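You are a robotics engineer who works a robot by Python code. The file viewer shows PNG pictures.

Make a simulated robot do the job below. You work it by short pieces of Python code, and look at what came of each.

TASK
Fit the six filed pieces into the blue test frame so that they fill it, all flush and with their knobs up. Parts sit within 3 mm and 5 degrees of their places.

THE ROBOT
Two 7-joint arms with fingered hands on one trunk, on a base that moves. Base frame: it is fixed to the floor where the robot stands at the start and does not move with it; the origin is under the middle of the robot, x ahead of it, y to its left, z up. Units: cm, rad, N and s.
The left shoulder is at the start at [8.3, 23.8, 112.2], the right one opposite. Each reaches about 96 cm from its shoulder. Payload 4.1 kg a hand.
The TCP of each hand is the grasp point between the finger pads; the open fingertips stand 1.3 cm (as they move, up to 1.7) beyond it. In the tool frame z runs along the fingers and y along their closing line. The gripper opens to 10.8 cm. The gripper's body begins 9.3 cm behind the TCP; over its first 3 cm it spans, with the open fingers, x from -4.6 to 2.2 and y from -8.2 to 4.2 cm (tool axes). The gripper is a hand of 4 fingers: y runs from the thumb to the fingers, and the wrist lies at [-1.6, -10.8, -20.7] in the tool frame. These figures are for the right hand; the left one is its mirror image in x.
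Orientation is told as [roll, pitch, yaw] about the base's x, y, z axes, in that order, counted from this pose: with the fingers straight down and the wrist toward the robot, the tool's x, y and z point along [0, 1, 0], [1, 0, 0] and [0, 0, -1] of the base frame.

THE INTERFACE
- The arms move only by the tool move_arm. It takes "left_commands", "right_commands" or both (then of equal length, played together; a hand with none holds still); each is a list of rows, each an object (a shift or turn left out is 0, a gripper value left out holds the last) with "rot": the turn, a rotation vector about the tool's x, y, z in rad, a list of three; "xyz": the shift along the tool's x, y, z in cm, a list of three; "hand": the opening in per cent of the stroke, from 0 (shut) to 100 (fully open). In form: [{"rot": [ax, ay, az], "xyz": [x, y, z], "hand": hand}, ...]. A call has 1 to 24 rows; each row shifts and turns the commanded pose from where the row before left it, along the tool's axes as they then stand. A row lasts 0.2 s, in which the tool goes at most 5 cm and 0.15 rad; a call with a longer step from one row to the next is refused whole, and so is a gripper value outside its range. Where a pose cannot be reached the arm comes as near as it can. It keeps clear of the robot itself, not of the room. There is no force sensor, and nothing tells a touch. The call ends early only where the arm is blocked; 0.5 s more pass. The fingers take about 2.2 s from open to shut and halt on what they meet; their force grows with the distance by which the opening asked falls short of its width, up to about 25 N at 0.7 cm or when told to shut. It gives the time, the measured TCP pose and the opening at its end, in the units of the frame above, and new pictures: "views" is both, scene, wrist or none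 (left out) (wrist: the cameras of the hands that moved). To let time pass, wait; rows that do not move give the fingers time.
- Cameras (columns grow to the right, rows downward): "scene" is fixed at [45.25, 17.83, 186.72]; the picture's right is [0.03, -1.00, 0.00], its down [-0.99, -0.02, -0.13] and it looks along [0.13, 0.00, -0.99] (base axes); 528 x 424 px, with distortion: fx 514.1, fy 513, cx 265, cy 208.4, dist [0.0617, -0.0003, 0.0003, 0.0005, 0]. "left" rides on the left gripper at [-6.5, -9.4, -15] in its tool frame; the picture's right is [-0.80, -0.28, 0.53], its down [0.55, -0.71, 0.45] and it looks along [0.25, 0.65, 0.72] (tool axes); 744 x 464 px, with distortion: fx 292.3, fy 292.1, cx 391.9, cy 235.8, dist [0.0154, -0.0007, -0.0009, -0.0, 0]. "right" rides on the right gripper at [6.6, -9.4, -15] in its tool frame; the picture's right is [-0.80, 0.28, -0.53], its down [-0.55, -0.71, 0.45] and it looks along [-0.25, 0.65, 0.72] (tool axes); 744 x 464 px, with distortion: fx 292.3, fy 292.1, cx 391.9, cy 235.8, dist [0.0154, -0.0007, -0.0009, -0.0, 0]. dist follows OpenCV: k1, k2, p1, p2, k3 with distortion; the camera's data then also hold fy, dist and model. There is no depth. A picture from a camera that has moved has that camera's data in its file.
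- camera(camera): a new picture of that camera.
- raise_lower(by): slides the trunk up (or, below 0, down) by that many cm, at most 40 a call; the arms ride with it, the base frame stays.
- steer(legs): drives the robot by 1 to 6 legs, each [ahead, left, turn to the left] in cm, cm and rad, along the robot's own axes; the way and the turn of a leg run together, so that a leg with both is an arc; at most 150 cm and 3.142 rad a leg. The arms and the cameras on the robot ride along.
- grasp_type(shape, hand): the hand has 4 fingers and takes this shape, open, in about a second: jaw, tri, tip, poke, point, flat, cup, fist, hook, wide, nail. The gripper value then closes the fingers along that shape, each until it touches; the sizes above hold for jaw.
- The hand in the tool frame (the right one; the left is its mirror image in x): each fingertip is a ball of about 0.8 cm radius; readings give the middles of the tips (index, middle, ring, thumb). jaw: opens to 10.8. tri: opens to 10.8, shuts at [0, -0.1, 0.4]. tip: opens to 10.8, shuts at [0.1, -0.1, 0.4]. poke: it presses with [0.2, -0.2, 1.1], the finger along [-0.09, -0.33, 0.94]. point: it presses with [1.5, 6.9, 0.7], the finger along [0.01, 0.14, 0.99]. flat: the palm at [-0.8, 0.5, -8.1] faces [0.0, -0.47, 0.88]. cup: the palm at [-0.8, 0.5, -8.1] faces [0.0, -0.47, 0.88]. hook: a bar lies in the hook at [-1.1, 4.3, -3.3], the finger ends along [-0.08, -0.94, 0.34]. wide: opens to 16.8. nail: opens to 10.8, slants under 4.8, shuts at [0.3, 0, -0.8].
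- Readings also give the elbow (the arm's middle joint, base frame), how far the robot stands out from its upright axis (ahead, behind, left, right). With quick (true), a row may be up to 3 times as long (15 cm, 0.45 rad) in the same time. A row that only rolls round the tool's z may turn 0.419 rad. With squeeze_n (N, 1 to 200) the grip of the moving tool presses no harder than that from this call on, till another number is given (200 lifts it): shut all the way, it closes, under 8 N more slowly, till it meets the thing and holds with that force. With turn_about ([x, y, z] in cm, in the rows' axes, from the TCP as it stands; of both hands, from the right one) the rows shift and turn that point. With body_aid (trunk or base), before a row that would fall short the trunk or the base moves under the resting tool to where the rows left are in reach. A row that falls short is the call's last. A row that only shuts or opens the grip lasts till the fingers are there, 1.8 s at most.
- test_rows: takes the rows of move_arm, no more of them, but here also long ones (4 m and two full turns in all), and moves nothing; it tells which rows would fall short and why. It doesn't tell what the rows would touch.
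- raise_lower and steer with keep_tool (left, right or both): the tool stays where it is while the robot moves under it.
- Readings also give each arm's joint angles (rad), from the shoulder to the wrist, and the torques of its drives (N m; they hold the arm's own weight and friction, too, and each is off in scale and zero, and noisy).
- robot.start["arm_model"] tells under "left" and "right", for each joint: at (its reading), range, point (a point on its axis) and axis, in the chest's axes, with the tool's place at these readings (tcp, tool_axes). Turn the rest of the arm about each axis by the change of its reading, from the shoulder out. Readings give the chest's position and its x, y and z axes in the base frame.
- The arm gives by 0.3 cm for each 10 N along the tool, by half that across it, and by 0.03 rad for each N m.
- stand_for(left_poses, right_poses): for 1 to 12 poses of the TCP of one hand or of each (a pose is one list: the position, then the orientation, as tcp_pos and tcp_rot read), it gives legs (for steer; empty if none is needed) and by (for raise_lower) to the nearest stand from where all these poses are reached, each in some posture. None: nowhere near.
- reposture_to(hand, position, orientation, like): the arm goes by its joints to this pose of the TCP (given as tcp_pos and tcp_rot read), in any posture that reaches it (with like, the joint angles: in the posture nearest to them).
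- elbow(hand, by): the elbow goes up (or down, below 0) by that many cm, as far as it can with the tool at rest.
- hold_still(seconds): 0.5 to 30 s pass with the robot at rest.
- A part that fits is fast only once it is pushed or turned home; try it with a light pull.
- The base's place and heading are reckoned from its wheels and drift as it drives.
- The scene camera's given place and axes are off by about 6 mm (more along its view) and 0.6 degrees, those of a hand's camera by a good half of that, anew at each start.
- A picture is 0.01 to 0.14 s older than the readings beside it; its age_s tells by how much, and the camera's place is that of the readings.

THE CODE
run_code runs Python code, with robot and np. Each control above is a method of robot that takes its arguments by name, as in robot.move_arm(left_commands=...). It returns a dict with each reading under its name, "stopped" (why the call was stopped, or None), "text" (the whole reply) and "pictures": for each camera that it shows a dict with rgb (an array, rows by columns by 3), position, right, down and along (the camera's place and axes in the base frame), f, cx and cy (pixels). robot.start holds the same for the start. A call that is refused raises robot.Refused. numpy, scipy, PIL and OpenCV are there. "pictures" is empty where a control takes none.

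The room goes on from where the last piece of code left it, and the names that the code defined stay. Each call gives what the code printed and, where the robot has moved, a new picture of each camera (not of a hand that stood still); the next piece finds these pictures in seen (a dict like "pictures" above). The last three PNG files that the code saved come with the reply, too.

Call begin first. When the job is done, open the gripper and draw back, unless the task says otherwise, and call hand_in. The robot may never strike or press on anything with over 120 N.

Request:
begin()

```text
The code runs in /workdir/runs/start0.
t: 0.0
left_tcp_pos: [46.74, 36.36, 110.75]
left_tcp_rot: [0.0, 0.002, 0.001]
left_opening: 10.76
left_shape: jaw
left_fingertips: [[-0.92, 6.17, 0.31], [0.96, 6.14, 0.39], [2.74, 6.27, 0.02], [0.67, -6.16, 0.26]]
left_joint angles: [0.614, 1.737, -0.049, 2.07, -1.529, 1.431, -2.473]
left_joint torques: [10.46, 14.3, 8.35, -3.25, 0.47, -0.67, 0.02]
left_elbow: [13.74, 60.67, 121.03]
right_tcp_pos: [66.8, -4.69, 108.68]
right_tcp_rot: [0.0, 0.002, 0.0]
right_opening: 10.77
right_shape: jaw
right_fingertips: [[0.85, 6.05, 0.34], [-1.02, 6.19, 0.38], [-2.79, 6.19, -0.03], [-0.7, -6.07, 0.25]]
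right_joint angles: [1.56, 0.742, -0.892, 1.534, -2.046, 1.658, -2.136]
right_joint torques: [18.36, 4.11, 8.78, -1.19, 0.53, -0.69, -0.34]
right_elbow: [44.47, -36.45, 119.44]
trunk travel left (down, up): [-62.5, 31.5]
robot x, y, heading: [-0.11, 0.05, 0.003]
stands out: [75.0, 28.9, 68.5, 44.1]
chest position: [0.31, 0.2, 111.86]
chest axes: [[1.0, 0.0, -0.0037], [0.0, 1.0, -0.0014], [0.0037, 0.0014, 1.0]]
at 0 s; pictures: scene, right, left
```

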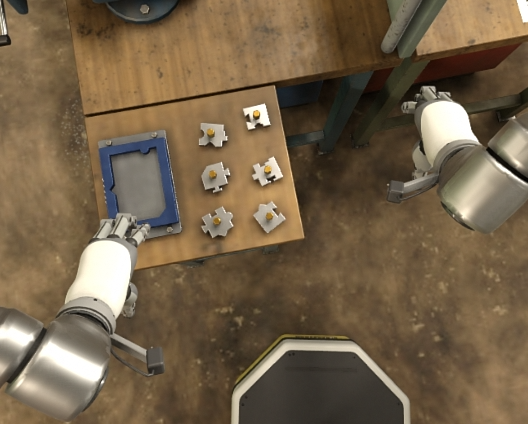

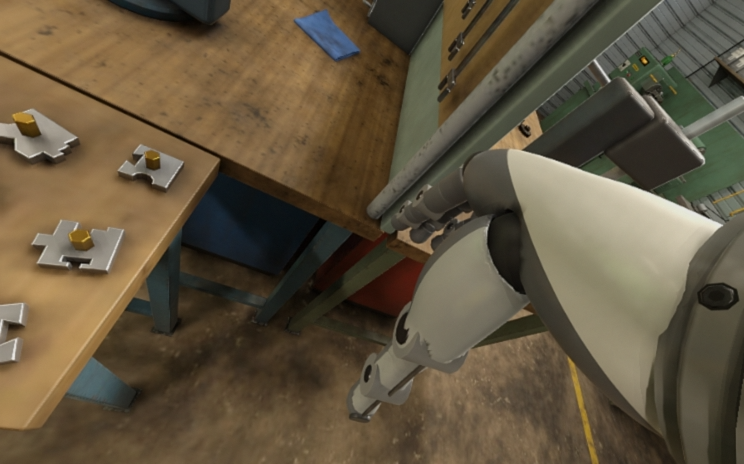

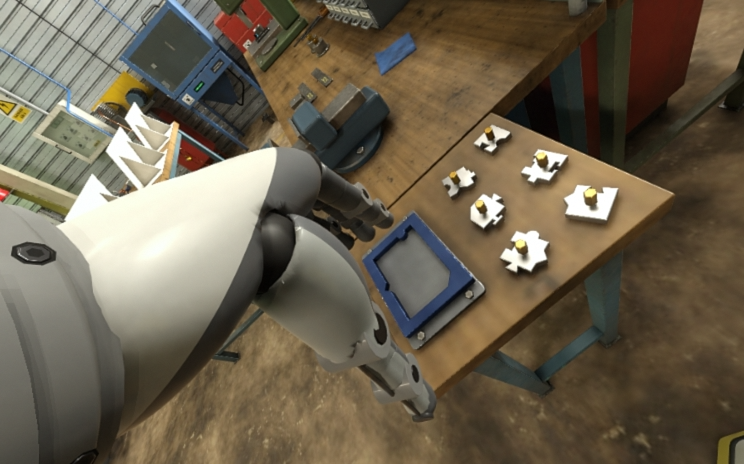

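```python
import numpy as np, cv2
from PIL import Image
s=robot.start
print(s.keys())
for k,p in s['pictures'].items():
    print(k,{a:(b if a!='rgb' else b.shape) for a,b in p.items()})
print(s['arm_model'])
im=s['pictures']['scene']['rgb']
Image.fromarray(im[80:280,80:320]).resize((1200,1000),Image.BICUBIC).save('a.png')
im=s['pictures']['left']['rgb']
Image.fromarray(im[100:360,340:680]).resize((1360,1040),Image.BICUBIC).save('b.png')
import time
```

```text
dict_keys(['stopped', 'text', 't', 'left_tcp_pos', 'left_tcp_rot', 'left_opening', 'left_shape', 'left_fingertips', 'left_joint angles', 'left_joint torques', 'left_elbow', 'right_tcp_pos', 'right_tcp_rot', 'right_opening', 'right_shape', 'right_fingertips', 'right_joint angles', 'right_joint torques', 'right_elbow', 'trunk travel left (down, up)', 'robot x, y, heading', 'stands out', 'chest position', 'chest axes', 'pictures', 'arm_model'])
scene {'position': array([ 45.25,  17.83, 186.72]), 'right': array([ 0.025 , -0.9997,  0.    ]), 'down': array([-0.9907, -0.0248, -0.134 ]), 'along': array([ 0.1339,  0.0033, -0.991 ]), 'f': 514.1, 'cx': 265.0, 'cy': 208.4, 'fy': 513.0, 'dist': array([ 0.0617, -0.0003,  0.0003,  0.0005,  0.    ]), 'model': 'radial', 'age_s': 0.121, 'rgb': (424, 528, 3)}
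right {'position': array([ 57.55,   1.8 , 123.61]), 'right': array([ 0.2842, -0.7978,  0.5317]), 'down': array([-0.7063, -0.5492, -0.4467]), 'along': array([ 0.6483, -0.2486, -0.7196]), 'f': 292.3, 'cx': 391.9, 'cy': 235.8, 'fy': 292.1, 'dist': array([ 0.0154, -0.0007, -0.0009, -0.    ,  0.    ]), 'model': 'radial', 'age_s': 0.127, 'rgb': (464, 744, 3)}
left {'position': array([ 37.54,  29.92, 125.83]), 'right': array([-0.2836, -0.7988, -0.5305]), 'down': array([-0.7064,  0.5482, -0.4477]), 'along': array([ 0.6485,  0.2478, -0.7198]), 'f': 292.3, 'cx': 391.9, 'cy': 235.8, 'fy': 292.1, 'dist': array([ 0.0154, -0.0007, -0.0009, -0.    ,  0.    ]), 'model': 'radial', 'age_s': 0.109, 'rgb': (464, 744, 3)}
{'left': {'at': [0.61418, 1.73608, -0.04904, 2.07031, -1.52961, 1.43082, -2.47383], 'range': [[-1.15192, 2.96706], [-0.40143, 2.56563], [-2.56563, 2.56563], [0.03491, 2.51327], [-2.86234, 2.86234], [-2.00713, 2.00713], [-3.00197, 3.00197]], 'point': [[6.58, 16.41, 0.08], [7.83, 23.65, 0.47], [8.71, 34.9, 2.65], [13.43, 60.61, 9.35], [22.33, 56.58, 14.45], [34.9, 37.69, 20.06], [38.24, 37.7, 15.69]], 'axis': [[0.0011, -0.9549, -0.2968], [0.8152, -0.1711, 0.5534], [-0.0767, -0.9789, -0.1896], [0.5335, 0.1203, -0.8372], [-0.7027, 0.614, -0.3595], [0.4923, 0.7844, 0.3773], [-0.6067, -0.0016, 0.7949]], 'slides': [False, False, False, False, False, False, False], 'tcp': [45.85, 36.11, -0.57], 'tool_axes': [[0.0002, 1.0, 0.0021], [1.0, -0.0002, 0.0062], [0.0062, 0.0021, -1.0]]}, 'right': {'at': [1.5605, 0.74246, -0.89256, 1.53467, -2.04518, 1.65824, -2.13576], 'range': [[-1.15192, 2.96706], [-0.40143, 2.56563], [-2.56563, 2.56563], [0.03491, 2.51327], [-2.86234, 2.86234], [-2.00713, 2.00713], [-3.00197, 3.00197]], 'point': [[6.58, -16.72, 0.03], [8.75, -23.45, 2.09], [19.12, -28.18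, 3.47], [44.4, -36.52, 7.93], [51.12, -29.03, 12.43], [55.07, -6.67, 17.96], [58.4, -6.66, 13.59]], 'axis': [[-0.0011, -0.9557, 0.2942], [-0.0068, -0.2942, -0.9557], [0.9032, -0.4119, 0.1204], [-0.264, -0.3121, 0.9127], [0.3707, 0.8407, 0.3947], [-0.6716, 0.5362, -0.5114], [0.6067, 0.0018, -0.7949]], 'slides': [False, False, False, False, False, False, False], 'tcp': [66.02, -5.0, -2.66], 'tool_axes': [[-0.0003, 1.0, 0.002], [1.0, 0.0003, 0.0062], [0.0062, 0.002, -1.0]]}}
at 0 s; pictures: a.png, b.png
```

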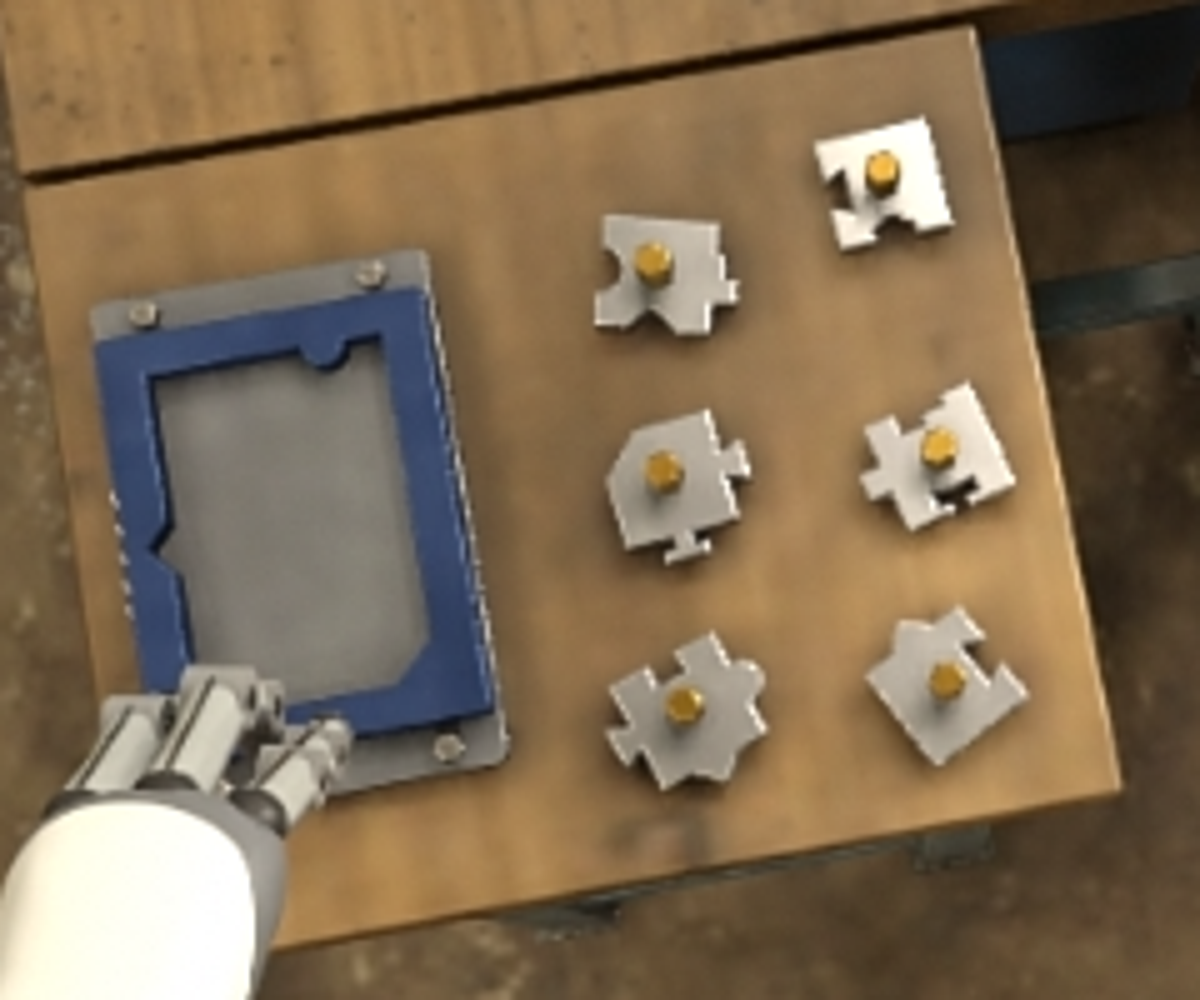

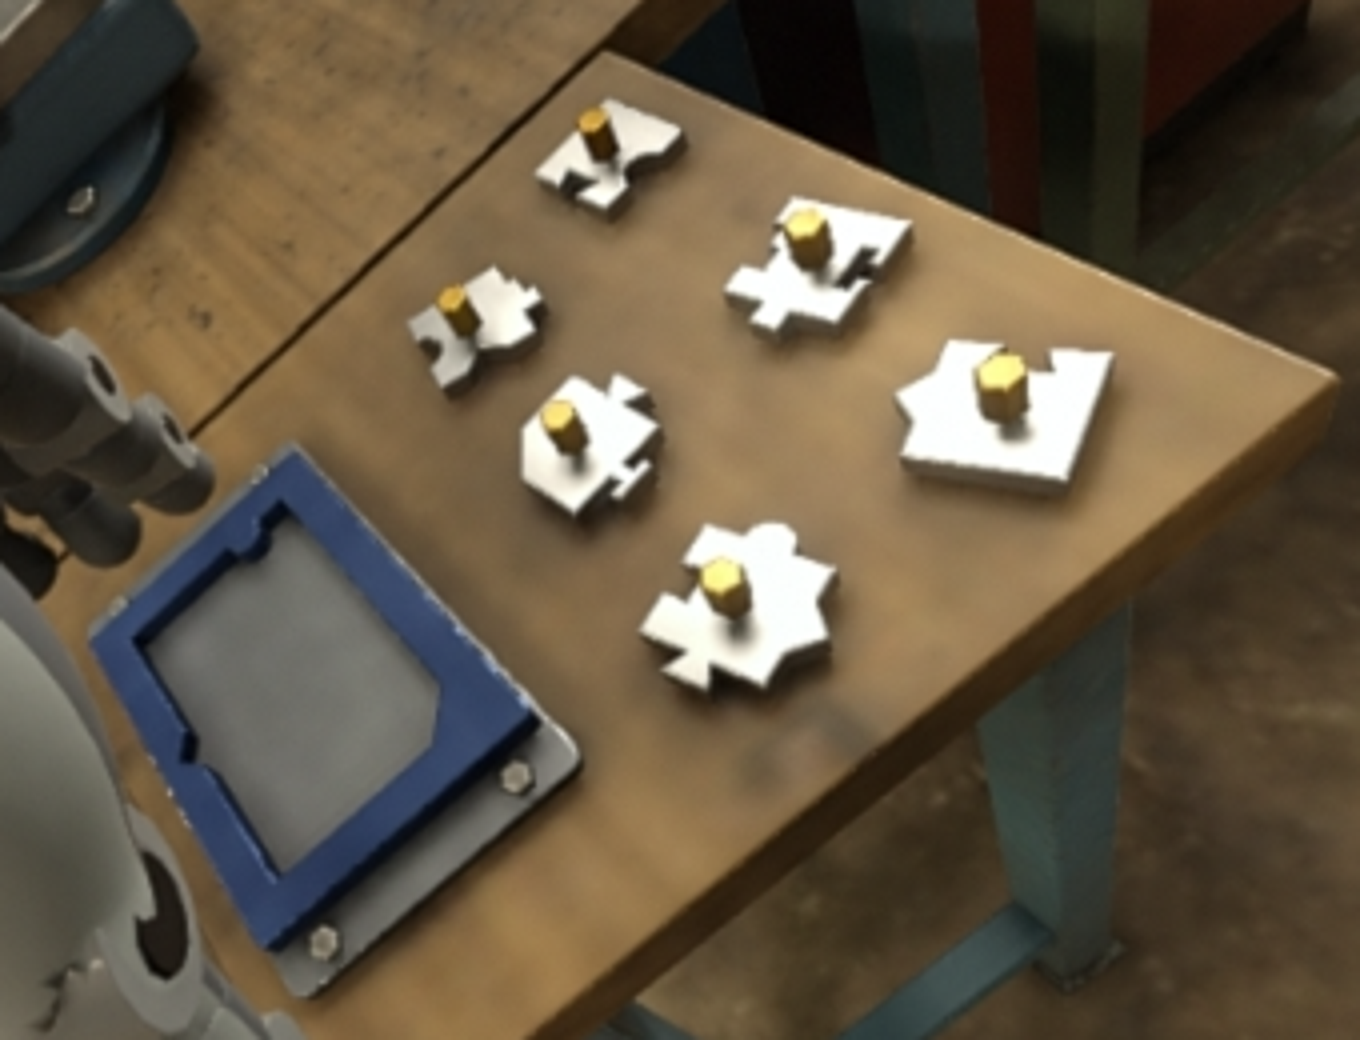

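```python
from scipy.spatial.transform import Rotation as Rot
import pickle, os
R0=np.array([[0,1,0],[1,0,0],[0,0,-1.]]).T
def rpy2R(r): return Rot.from_euler('xyz',r).as_matrix()@R0
def R2rpy(R): return Rot.from_matrix(R@R0.T).as_euler('xyz')
def Kof(p): return np.array([[p['f'],0,p['cx']],[0,p['fy'],p['cy']],[0,0,1.]])
def Rof(p):
    M=np.array([p['right'],p['down'],p['along']]).T
    u,_,vt=np.linalg.svd(M); return u@vt
def ray(p,uv):
    uv=np.array(uv,float).reshape(-1,1,2)
    n=cv2.undistortPoints(uv,Kof(p),np.array(p['dist'])).reshape(-1,2)
    d=np.c_[n,np.ones(len(n))]@Rof(p).T
    return d/np.linalg.norm(d,axis=1,keepdims=True)
def onz(p,uv,z):
    d=ray(p,uv); o=np.array(p['position']); return o+d*((z-o[2])/d[:,2:3])
def proj(p,X):
    X=np.array(X,float).reshape(-1,3)
    c=(X-p['position'])@Rof(p)
    x=c[:,0]/c[:,2]; y=c[:,1]/c[:,2]; r2=x*x+y*y
    k1,k2,p1,p2,k3=p['dist']
    f=1+k1*r2+k2*r2*r2+k3*r2**3
    xd=x*f+2*p1*x*y+p2*(r2+2*x*x); yd=y*f+p1*(r2+2*y*y)+2*p2*x*y
    return np.c_[p['f']*xd+p['cx'],p['fy']*yd+p['cy']]
def tri(obs):
    A=np.zeros((3,3));b=np.zeros(3)
    for p,uv in obs:
        d=ray(p,uv)[0];M=np.eye(3)-np.outer(d,d);A+=M;b+=M@p['position']
    X=np.linalg.solve(A,b)
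    return X,[np.round(proj(p,X)[0]-uv,1) for p,uv in obs]
P=robot.start['pictures']
sc=lambda x,y:(x/5+80-.4,y/5+80-.4)
lf=lambda x,y:(x/4+340-.375,y/4+100-.375)
for n,a,b in [('k5',(684,705),(722,575)),('k6',(946,680),(1001,372)),('k3',(663,470),(561,415)),('k4',(938,447),(805,222)),('k1',(653,261),(452,298)),('k2',(882,170),(594,121)),('tcorner',(1120,790),(1336,375)),('tcorner2',(973,28),(606,52)),('frame in',(151,377),(133,640)),('frame in2',(383,333),(283,497)),('p6 corner',(938,765),(1068,480))]:
    print(n,*tri([(P['scene'],sc(*a)),(P['left'],lf(*b))]))
```

```text
k5 [55.50048776 26.97062647 91.77357814] [array([0.8, 0.4]), array([-1.4,  0.2])]
k6 [56.7571885  17.35136147 91.29463894] [array([0.3, 0.3]), array([-0.7,  0. ])]
k3 [64.46793927 28.00104686 91.17083615] [array([1.6, 0.6]), array([-2.2,  0.6])]
k4 [65.61979826 17.76230784 91.16567014] [array([0.8, 0.5]), array([-1.6,  0.3])]
k1 [72.65402695 28.66903981 90.9955629 ] [array([1.8, 0.5]), array([-2.1,  0.7])]
k2 [76.51232204 20.05529819 90.778092  ] [array([1.5, 0.7]), array([-2. ,  0.6])]
tcorner [53.15264465 10.63322241 87.94091273] [array([-0.2, -0.2]), array([0.7, 0.1])]
tcorner2 [83.55679649 16.62775535 87.43844994] [array([1.6, 0.8]), array([-2. ,  0.6])]
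frame in [68.11012242 47.74258462 89.58559918] [array([ 2.7, -0.4]), array([-2.3,  1.7])]
frame in2 [69.92914865 38.95904146 89.80950697] [array([2.4, 0.1]), array([-2.4,  1.2])]
p6 corner [53.77718759 17.61767808 89.26056832] [array([0., 0.]), array([-0.1, -0. ])]
at 0 s; pictures: none, as the robot has not moved
```

```python
state={'r':robot.start}
def upd(r):
    state['r']=r; return r
def pose(h,r=None):
    r=r or state['r']
    return np.array(r[h+'_tcp_pos'],float), rpy2R(r[h+'_tcp_rot'])
def rows_between(p0,Ra,p1,Rb,step=4.0,rstep=0.13,nmin=1,hand=None):
    rv=Rot.from_matrix(Ra.T@Rb).as_rotvec()
    n=int(max(nmin,np.ceil(np.linalg.norm(p1-p0)/step),np.ceil(np.linalg.norm(rv)/rstep)))
    rows=[];R=Ra.copy();d=(p1-p0)/n
    for i in range(n):
        row={'xyz':(R.T@d).tolist(),'rot':(rv/n).tolist()}
        if hand is not None: row['hand']=hand
        rows.append(row);R=R@Rot.from_rotvec(rv/n).as_matrix()
    return rows
def yawR(y): return rpy2R([0,0,y])
p0,Ra=pose('left')
for tgt in [(62,42,93),(60,25,93)]:
  for sgn in (1,-1):
    rows=rows_between(p0,Ra,np.array(tgt,float),yawR(0),step=50)
    rows+= [{'rot':[0,0,-sgn*np.radians(15)]}]*14
    r=robot.test_rows(left_commands=rows)
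    print(tgt,sgn,r['text'])
```

```text
(62, 42, 93) 1 every row is in reach
left fingertips at the last pose, as now bent (base frame): [[56.1, 39.7, 92.7], [56.9, 38.0, 92.7], [57.8, 36.5, 93.1], [67.4, 44.4, 92.9]]
(62, 42, 93) -1 left hand would fall short: row 3, 4, 5, 6, 7, 8, 9, 10, 11, 12, 13, 14 (row 3: joint 7 at its end (1 is at the shoulder); short by 0.2 cm and 0.314 rad; another posture of the arm reaches the last pose; with body_aid the robot looks for a place from which the rows are in reach)
left fingertips at the last pose, as now bent (base frame): [[57.0, 45.8, 92.7], [55.9, 44.2, 92.7], [55.0, 42.7, 93.1], [66.7, 38.3, 92.9]]
(60, 25, 93) 1 every row is in reach
left fingertips at the last pose, as now bent (base frame): [[54.0, 22.7, 92.7], [54.9, 21.0, 92.7], [55.8, 19.5, 93.1], [65.4, 27.4, 92.9]]
(60, 25, 93) -1 left hand would fall short: row 4, 5, 6, 7, 8, 9, 10, 11, 12, 13, 14, 15 (row 4: joint 7 at its end (1 is at the shoulder); short by 0.0 cm and 0.192 rad; another posture of the arm reaches the last pose; with body_aid the robot looks for a place from which the rows are in reach)
left fingertips at the last pose, as now bent (base frame): [[55.0, 28.8, 92.7], [53.9, 27.2, 92.7], [53.0, 25.7, 93.1], [64.7, 21.3, 92.9]]
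at 0 s; pictures: scene
```

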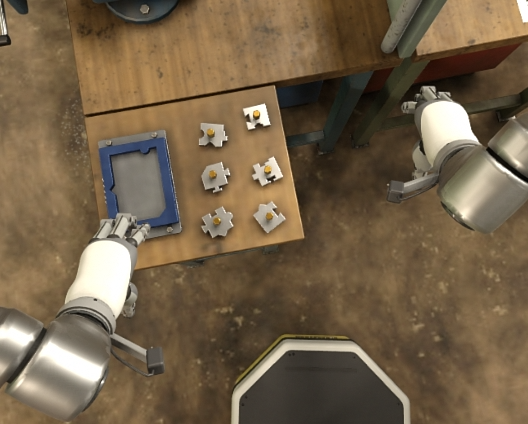

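```python
LOG=[]
def go(h,p1,Rb,step=4.0,rstep=0.13,nmin=1,hand=None,**kw):
    p0,Ra=pose(h)
    rows=rows_between(p0,Ra,np.array(p1,float),Rb,step,rstep,nmin,hand)
    for i in range(0,len(rows),24):
        r=upd(robot.move_arm(**{h+'_commands':rows[i:i+24]},**kw))
        if r['stopped']: print('STOPPED',r['stopped']); break
    p,R=pose(h)
    e=np.degrees(Rot.from_matrix(R@Rb.T).as_rotvec())
    print(h,'at',p,'err',np.round(p-p1,2),np.round(e,2),'t',r['t'])
    return r
def snap(cam,tag=''):
    r=robot.camera(camera=cam)
    p=dict(r['pictures'][cam]); p['cam']=cam; p['tag']=tag
    p['read']={k:v for k,v in state['r'].items() if k not in('pictures','text')}
    LOG.append(p); return p
r=go('left',[64,49,99],yawR(0))
print(r['text'])
r=robot.camera(camera='left'); print(r.keys(), r['text'])
p=snap('left','frame0')
```

```text
left at [63.61 48.71 99.12] err [-0.39 -0.29  0.12] [-0.11  0.11  0.06] t 2.6
t: 2.6
left_tcp_pos: [63.61, 48.71, 99.12]
left_tcp_rot: [-0.002, 0.002, 0.001]
left_opening: 10.76
left_shape: jaw
left_fingertips: [[-0.92, 6.17, 0.31], [0.96, 6.14, 0.39], [2.74, 6.27, 0.02], [0.67, -6.16, 0.26]]
left_joint angles: [0.675, 1.407, -0.311, 1.513, -1.791, 1.26, -2.943]
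left_joint torques: [17.18, 16.57, 10.12, 0.35, 0.92, -0.78, -0.03]
left_elbow: [21.93, 59.85, 110.79]
right_tcp_pos: [66.81, -4.69, 108.7]
right_tcp_rot: [-0.002, 0.002, 0.0]
right_opening: 10.77
right_shape: jaw
right_fingertips: [[0.85, 6.05, 0.34], [-1.02, 6.19, 0.38], [-2.79, 6.19, -0.03], [-0.7, -6.07, 0.25]]
right_joint angles: [1.562, 0.744, -0.892, 1.536, -2.044, 1.66, -2.136]
right_joint torques: [18.5, 4.35, 8.43, -1.45, 0.47, -0.76, -0.35]
right_elbow: [44.49, -36.6, 119.68]
left joints allow a turn about the tool's z of: [0.0, -3.142]
trunk travel left (down, up): [-62.5, 31.5]
robot x, y, heading: [-0.11, 0.05, 0.003]
stands out: [75.0, 28.9, 66.6, 44.1]
chest position: [0.35, 0.22, 111.86]
chest axes: [[1.0, 0.0, -0.0041], [0.0, 1.0, -0.0015], [0.0041, 0.0015, 1.0]]
dict_keys(['stopped', 'text', 'taken', 'pictures']) taken
at 3 s; pictures: scene, left
```

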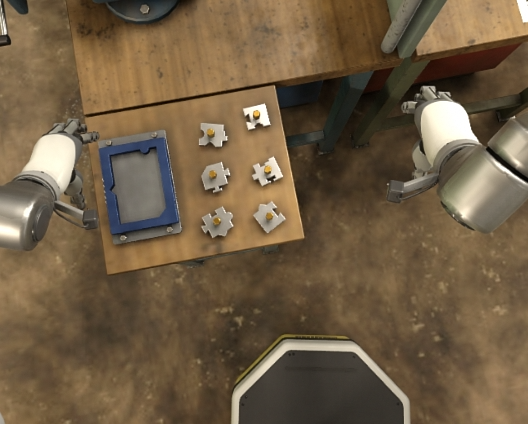

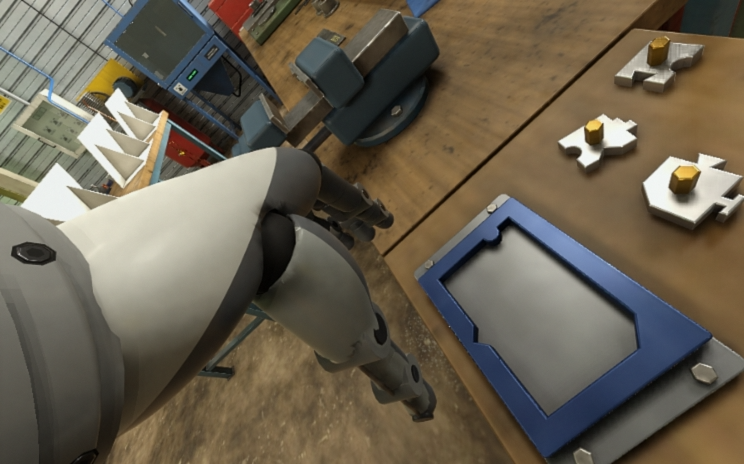

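```python
def camtool(p,h='left'):
    pp=np.array(p['read'][h+'_tcp_pos']);R=rpy2R(p['read'][h+'_tcp_rot'])
    return R.T@(p['position']-pp), R.T@Rof(p)
print(camtool(LOG[-1]))
r=upd(robot.hold_still(seconds=1.0)); print(r['left_tcp_pos'],r['left_tcp_rot'])
p=snap('left','frame0b'); print(p['position'],LOG[-2]['position'])
sc0=snap('scene','clear')
r=go('left',[64,49,99],yawR(0))
r=go('left',[68,46,99],yawR(0.2)); p=snap('left','frame1'); print(camtool(p),r['left_joint angles'])
Image.fromarray(p['rgb']).save('a.png')
r=go('left',[68,50,98],yawR(0.7)); p=snap('left','frame2'); print(camtool(p),r['left_joint angles'])
```

```text
(array([ -6.55092687,  -9.21666702, -15.04852505]), array([[-0.79750338,  0.54948963,  0.2490974 ],
       [-0.28390902, -0.70611774,  0.6486859 ],
       [ 0.53233827,  0.4466082 ,  0.71913634]]))
[63.65, 48.72, 99.16] [-0.002, 0.002, 0.001]
[ 54.48  42.19 114.24] [ 54.43  42.18 114.2 ]
left at [64.06 49.06 98.86] err [ 0.06  0.06 -0.14] [-0.11  0.23  0.06] t 4.4
left at [68.04 46.01 99.19] err [0.04 0.01 0.19] [ 0.35 -0.28 -0.29] t 5.7
(array([ -6.50488885,  -9.2211392 , -15.12831164]), array([[-0.79776663,  0.54787521,  0.25179586],
       [-0.28061098, -0.70696359,  0.64919948],
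       [ 0.53369081,  0.447253  ,  0.71773176]])) [0.86, 1.295, -0.429, 1.48, -2.007, 1.358, -2.679]
left at [68.3  50.09 97.85] err [ 0.3   0.09 -0.15] [ 0.07 -0.17  0.17] t 7.0
(array([ -6.61130246,  -9.4638706 , -15.07185566]), array([[-0.79889462,  0.54774298,  0.24848545],
       [-0.28335495, -0.70715481,  0.64779784],
       [ 0.5305444 ,  0.44711263,  0.72014786]])) [0.901, 1.265, -0.471, 1.471, -2.255, 1.557, -2.217]
at 7 s; pictures: scene, left, a.png
```

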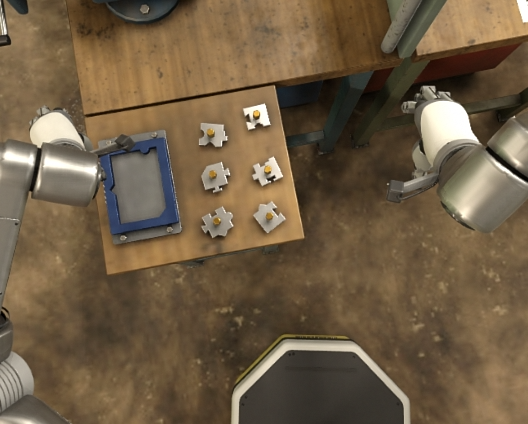

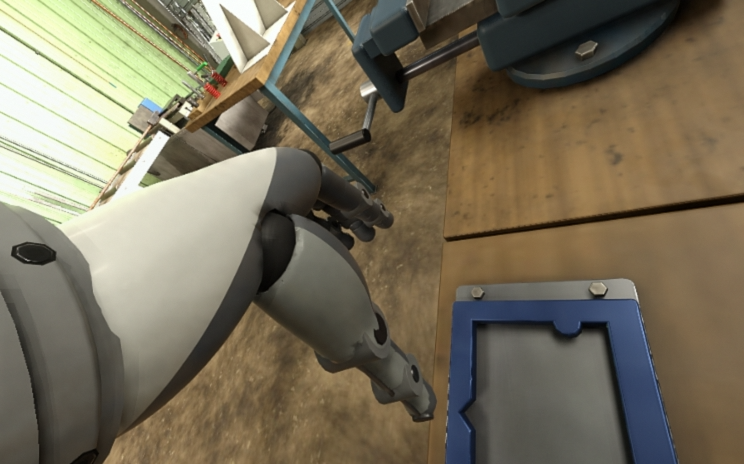

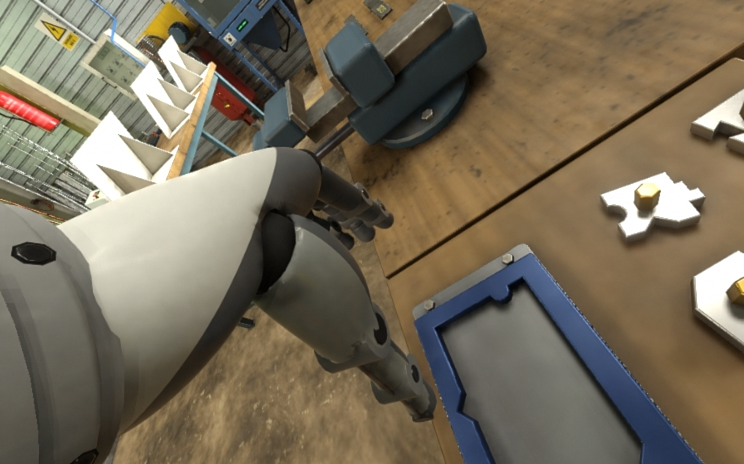

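```python
CMD={'left':pose('left'),'right':pose('right')}
def go(h,p1,Rb,step=4.0,rstep=0.13,nmin=1,hand=None,quiet=False,**kw):
    p0,Ra=CMD[h]; p1=np.array(p1,float)
    rows=rows_between(p0,Ra,p1,Rb,step,rstep,nmin,hand)
    for i in range(0,len(rows),24):
        r=upd(robot.move_arm(**{h+'_commands':rows[i:i+24]},**kw))
        if r['stopped'] or 'short' in r['text']:
            print('STOPPED',r['stopped'],r['text']); CMD[h]=pose(h); raise RuntimeError('stopped')
    CMD[h]=(p1,Rb)
    p,R=pose(h)
    e=np.degrees(Rot.from_matrix(R@Rb.T).as_rotvec())
    if not quiet: print(h,'at',p,'err',np.round(p-p1,2),np.round(e,2),'t',r['t'])
    return r
CAMP={'left':np.array([-6.5,-9.4,-15.]),'right':np.array([6.6,-9.4,-15.])}
CAMR={'left':camtool(robot.start['pictures']['left']|{'read':robot.start})[1],'right':camtool(robot.start['pictures']['right']|{'read':robot.start},'right')[1]}
def lookpose(h,target,R,dist,px):
    d=np.array([(px[0]-391.9)/292.3,(px[1]-235.8)/292.1,1]);d/=np.linalg.norm(d)
    dw=R@CAMR[h]@d
    cam=np.array(target)-dist*dw
    return cam-R@CAMP[h]
r=upd(robot.grasp_type(shape='tri',hand='left'))
r=upd(robot.move_arm(left_commands=[{'hand':15}]))
print(r['left_fingertips'],r['left_opening'])
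def view(target,yaw,pitch,dist,px=(560,260),tag='',h='left',zmin=95):
    R=rpy2R([0,np.radians(pitch),np.radians(yaw)])
    p=lookpose(h,target,R,dist,px)
    assert p[2]>=zmin,p
    go(h,p,R)
    upd(robot.hold_still(seconds=0.5))
    return snap(h,tag)
ims=[]
for yaw,pitch,dist in [(45,-15,25),(90,-15,25),(10,-15,25)]:
    ims.append(view([62,42.5,89],yaw,pitch,dist,tag='frame')['rgb']); print(state['r']['left_joint angles'])
Image.fromarray(np.vstack(ims[:2])).save('a.png')
```

```text
[[-0.89, 1.51, 0.55], [0.96, 1.65, 0.34], [2.68, -0.75, -6.02], [-0.03, -1.71, 0.3]] 1.56
left at [53.17 48.22 96.87] err [-0.32 -0.06  0.17] [-0.11 -0.2  -0.25] t 12.3
[0.539, 1.602, -0.36, 2.157, -2.334, 1.585, -1.674]
left at [51.58 40.35 96.85] err [-0.32 -0.22  0.15] [-0.05 -0.11  0.04] t 14.6
[1.712, 1.274, -1.695, 1.944, -1.873, 2.023, -0.686]
left at [58.06 52.29 96.55] err [-0.29  0.18 -0.15] [ 0.04  0.11 -0.24] t 17.7
[1.656, 1.888, -1.831, 1.859, -1.937, 0.539, -2.353]
at 18 s; pictures: scene, left, a.png
```

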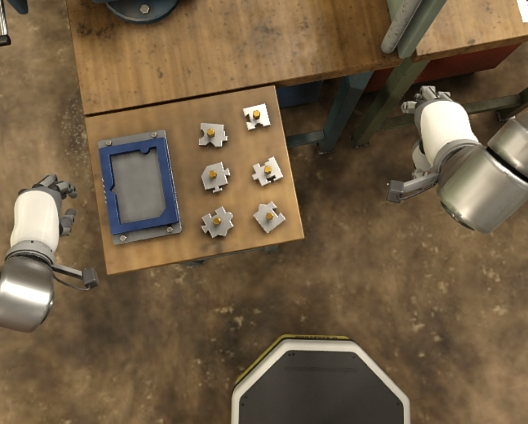

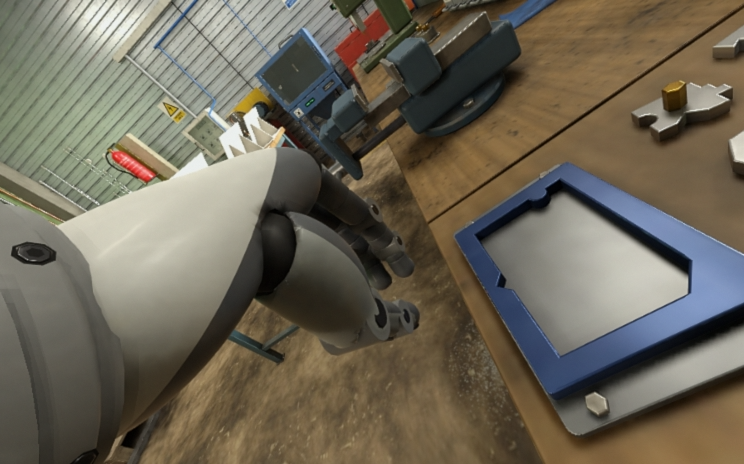

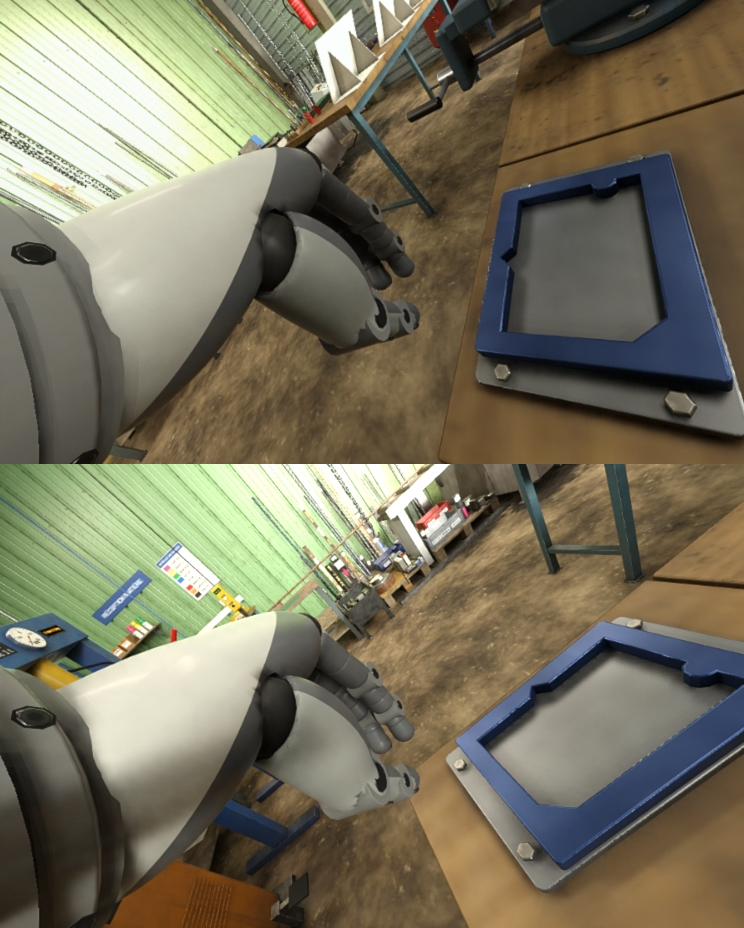

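```python
print(state['r']['left_elbow'])
ims=[]
for tg,yaw,pitch,dist in [([62,42.5,89],15,18,24),([62,42.5,89],60,18,24),([62,42.5,89],120,15,24)]:
    R=rpy2R([0,np.radians(pitch),np.radians(yaw)]); print(lookpose('left',tg,R,dist,(560,260)))
    ims.append(view(tg,yaw,pitch,dist,tag='frame',zmin=94)['rgb']); print(state['r']['left_joint angles'],state['r']['left_elbow'])
Image.fromarray(np.vstack(ims[:2])).save('a.png')
```

```text
[11.75, 60.15, 124.46]
[61.97923597 52.80306337 95.52110605]
left at [61.76 52.9  95.66] err [-0.22  0.1   0.14] [-0.37  0.13 -0.34] t 19.6
[1.677, 1.538, -1.892, 1.306, -1.26, 1.035, -2.861] [24.52, 56.6, 124.86]
[54.69995164 49.77068359 95.52110605]
left at [54.38 49.77 95.51] err [-0.32 -0.   -0.01] [-0.28 -0.15 -0.04] t 21.9
[1.852, 1.649, -1.984, 1.648, -1.553, 1.262, -1.78] [20.42, 57.61, 127.06]
[52.22583681 39.514609   95.65068   ]
left at [51.85 39.43 95.6 ] err [-0.38 -0.08 -0.05] [-0.13  0.31  0.  ] t 24.5
[1.925, 1.419, -2.035, 1.772, -1.368, 1.578, -0.48] [27.49, 53.09, 129.43]
at 25 s; pictures: scene, left, a.png
```

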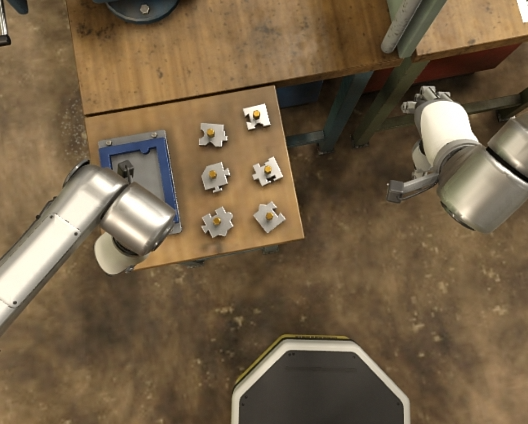

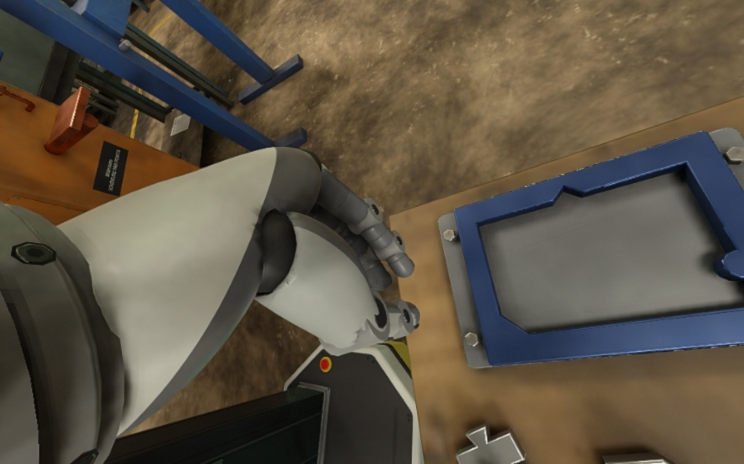

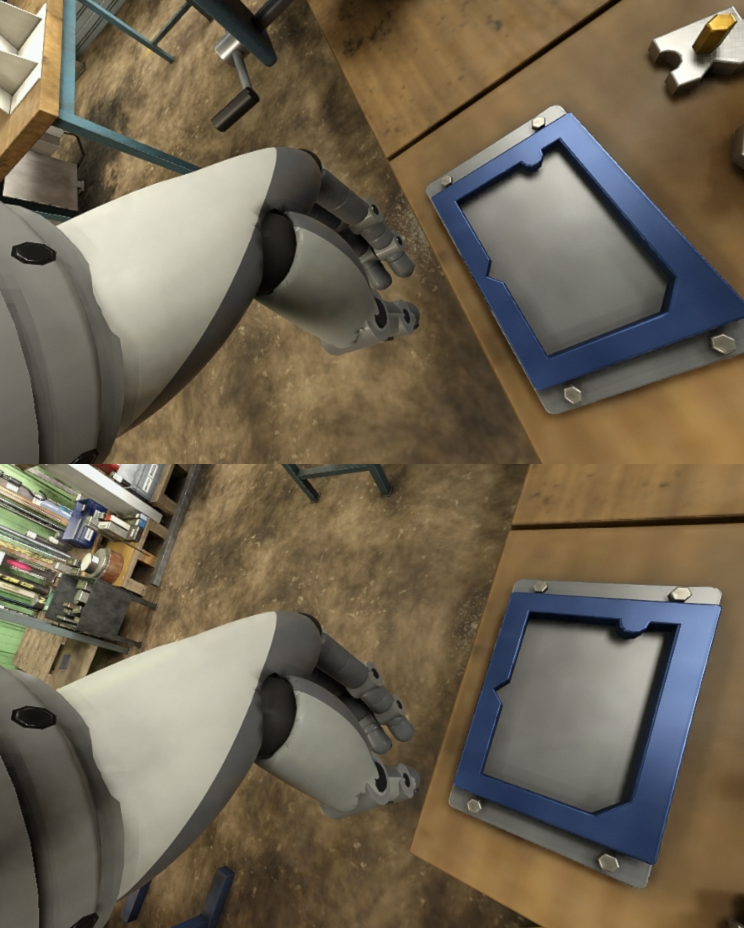

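```python
K0={1:(72.6,28.6),2:(76.5,20.),3:(64.5,28.),4:(65.6,17.8),5:(55.5,27.),6:(56.8,17.3)}
ims=[]
for k in [5,6,4,2,1,3]:
    ims.append(view([*K0[k],89],75,18,24,px=(580,260),tag=f'p{k}',zmin=94.5)['rgb'][:,372:])
for k in [3,1,2,4,6,5]:
    ims.append(view([*K0[k],89],20,18,24,px=(580,260),tag=f'p{k}',zmin=94.5)['rgb'][:,372:])
Image.fromarray(np.vstack([np.hstack(ims[:3]),np.hstack(ims[3:6])])).save('a.png')
Image.fromarray(np.vstack([np.hstack(ims[6:9]),np.hstack(ims[9:])])).save('b.png')
pickle.dump(LOG,open('log.pkl','wb'))
```

```text
left at [45.48 33.25 95.74] err [-0.29  0.23  0.35] [ 0.05 -0.07 -0.15] t 27.0
left at [46.85 23.29 95.41] err [-0.22 -0.03  0.02] [-0.34 -0.19  0.15] t 28.7
left at [55.61 24.25 95.73] err [-0.26  0.43  0.34] [-0.28  0.24 -0.05] t 30.3
left at [66.81 25.96 95.72] err [ 0.04 -0.06  0.33] [-0.28  0.24 -0.05] t 31.8
left at [62.68 34.62 95.62] err [-0.19  0.    0.23] [-0.4  -0.4  -0.01] t 33.3
left at [54.55 34.1  95.55] err [-0.22  0.08  0.16] [-0.31 -0.31  0.07] t 34.8
left at [63.69 39.52 95.52] err [-0.16  0.1   0.13] [-0.29  0.01 -0.2 ] t 37.3
left at [71.81 39.89 95.29] err [-0.14 -0.13 -0.1 ] [-0.56  0.09 -0.07] t 38.8
left at [75.62 31.41 95.65] err [-0.23 -0.01  0.26] [-0.25 -0.1   0.08] t 40.4
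left at [64.74 29.06 95.67] err [-0.21 -0.16  0.28] [-0.26 -0.41 -0.05] t 41.9
left at [55.98 28.83 95.76] err [-0.17  0.11  0.37] [-0.31 -0.43 -0.09] t 43.4
left at [54.78 38.34 95.59] err [-0.07 -0.08  0.2 ] [-0.54 -0.27 -0.1 ] t 44.8
at 45 s; pictures: scene, left, a.png, b.png
```

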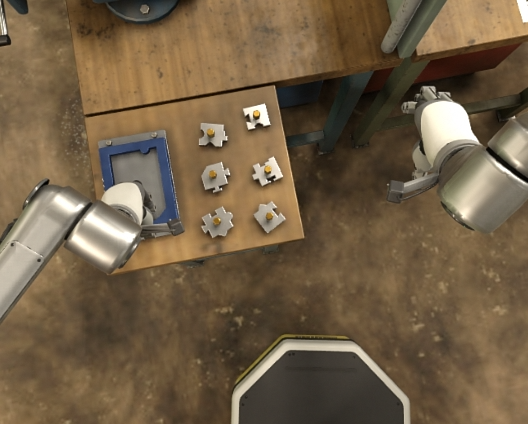

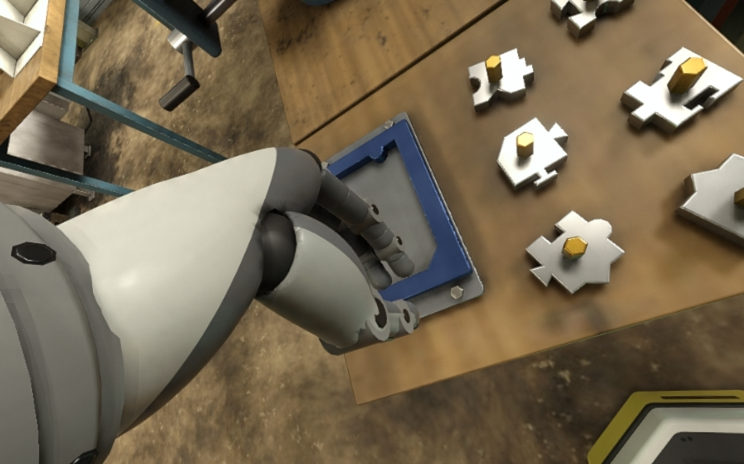

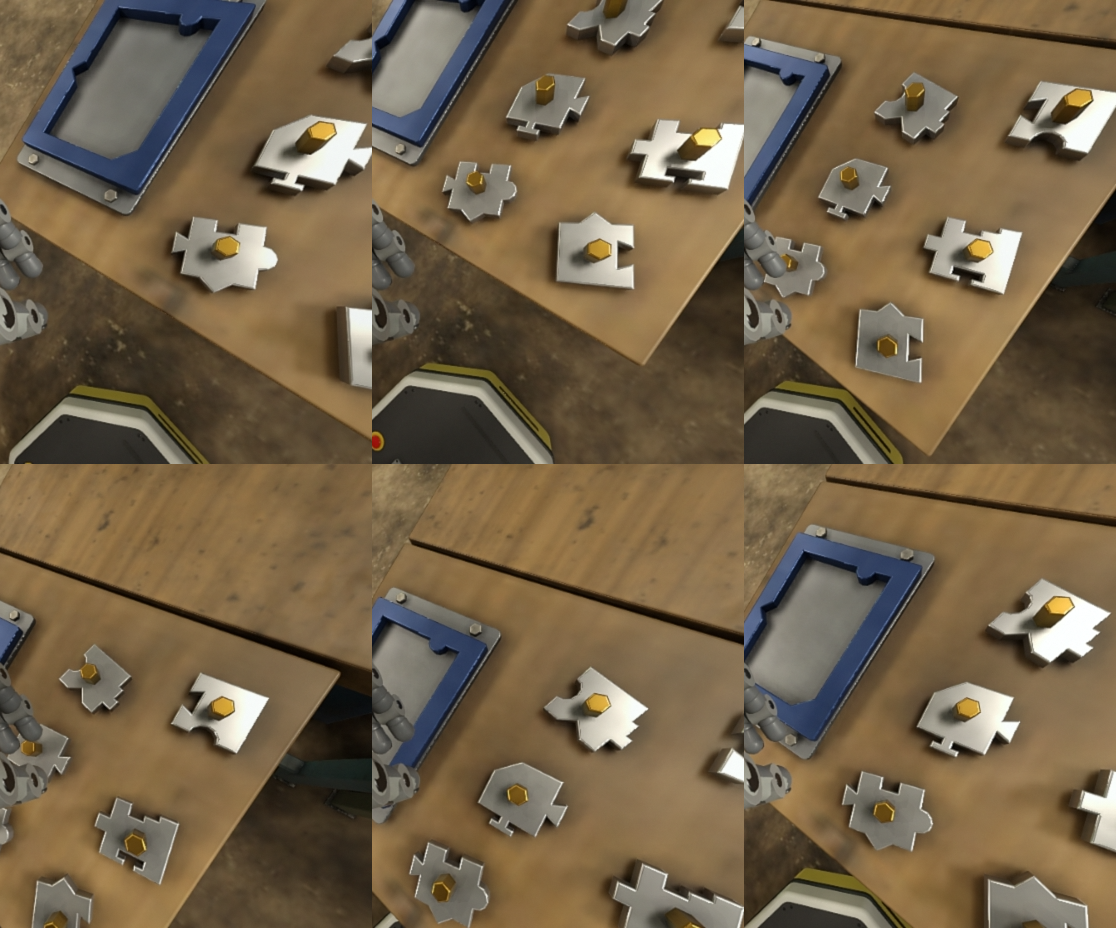

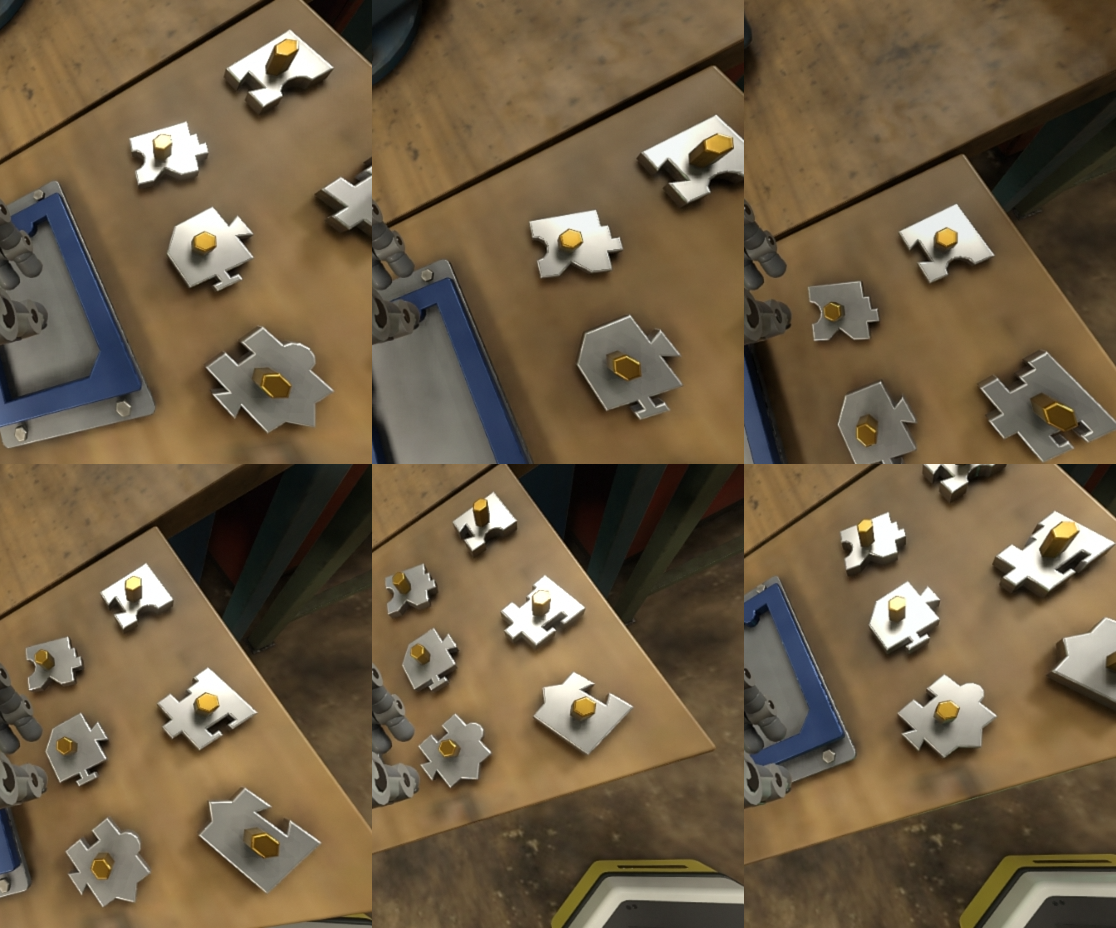

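```python
def ortho(p,c,z,half=3.5,res=0.0125,halfy=None):
    halfy=halfy or half
    nx=int(round(2*half/res)); ny=int(round(2*halfy/res))
    xs=c[0]+half-(np.arange(nx)+.5)*res; ys=c[1]+halfy-(np.arange(ny)+.5)*res
    X,Y=np.meshgrid(xs,ys,indexing='ij')
    uv=proj(p,np.c_[X.ravel(),Y.ravel(),np.full(X.size,z)]).astype(np.float32).reshape(nx,ny,2)
    return cv2.remap(p['rgb'],uv[...,0],uv[...,1],cv2.INTER_CUBIC)
for i,p in enumerate(LOG): print(i,p['cam'],p['tag'],p['position'])
best={}
for i,p in enumerate(LOG):
    if p['tag'][0]=='p': best.setdefault(int(p['tag'][1]),[]).append(i)
print(best)
ZT=88.8
for nm,ks in (('a',(1,2)),('b',(3,4)),('c',(5,6))):
    Image.fromarray(np.vstack([np.hstack([ortho(LOG[i],K0[k],ZT,half=4,res=0.0125) for i in best[k]]) for k in ks])).save(nm+'.png')
```

```text
0 left frame0 [ 54.43  42.18 114.2 ]
1 left frame0b [ 54.48  42.19 114.24]
2 scene clear [ 45.25  17.83 186.72]
3 left frame1 [ 60.18  37.75 114.23]
4 left frame2 [ 65.31  38.91 112.9 ]
5 left frame [ 48.82  34.65 108.97]
6 left frame [ 58.3   27.32 108.88]
7 left frame [ 46.66  43.71 108.62]
8 left frame [ 59.51  45.59 112.73]
9 left frame [ 58.16  43.06 112.9 ]
10 left frame [ 60.21  38.31 112.61]
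11 left p5 [ 50.86  27.51 112.99]
12 left p6 [ 52.2   17.69 112.76]
13 left p4 [ 60.99  18.56 112.92]
14 left p2 [ 72.08  20.17 112.95]
15 left p1 [ 67.9   29.05 112.88]
16 left p3 [ 59.87  28.4  112.81]
17 left p3 [ 62.05  31.98 112.6 ]
18 left p1 [ 70.08  32.43 112.53]
19 left p2 [ 74.01  23.8  112.88]
20 left p4 [ 62.93  21.64 113.03]
21 left p6 [ 54.25  21.24 112.92]
22 left p5 [ 53.18  30.92 112.94]
{5: [11, 22], 6: [12, 21], 4: [13, 20], 2: [14, 19], 1: [15, 18], 3: [16, 17]}
at 45 s; pictures: a.png, b.png, c.png
```

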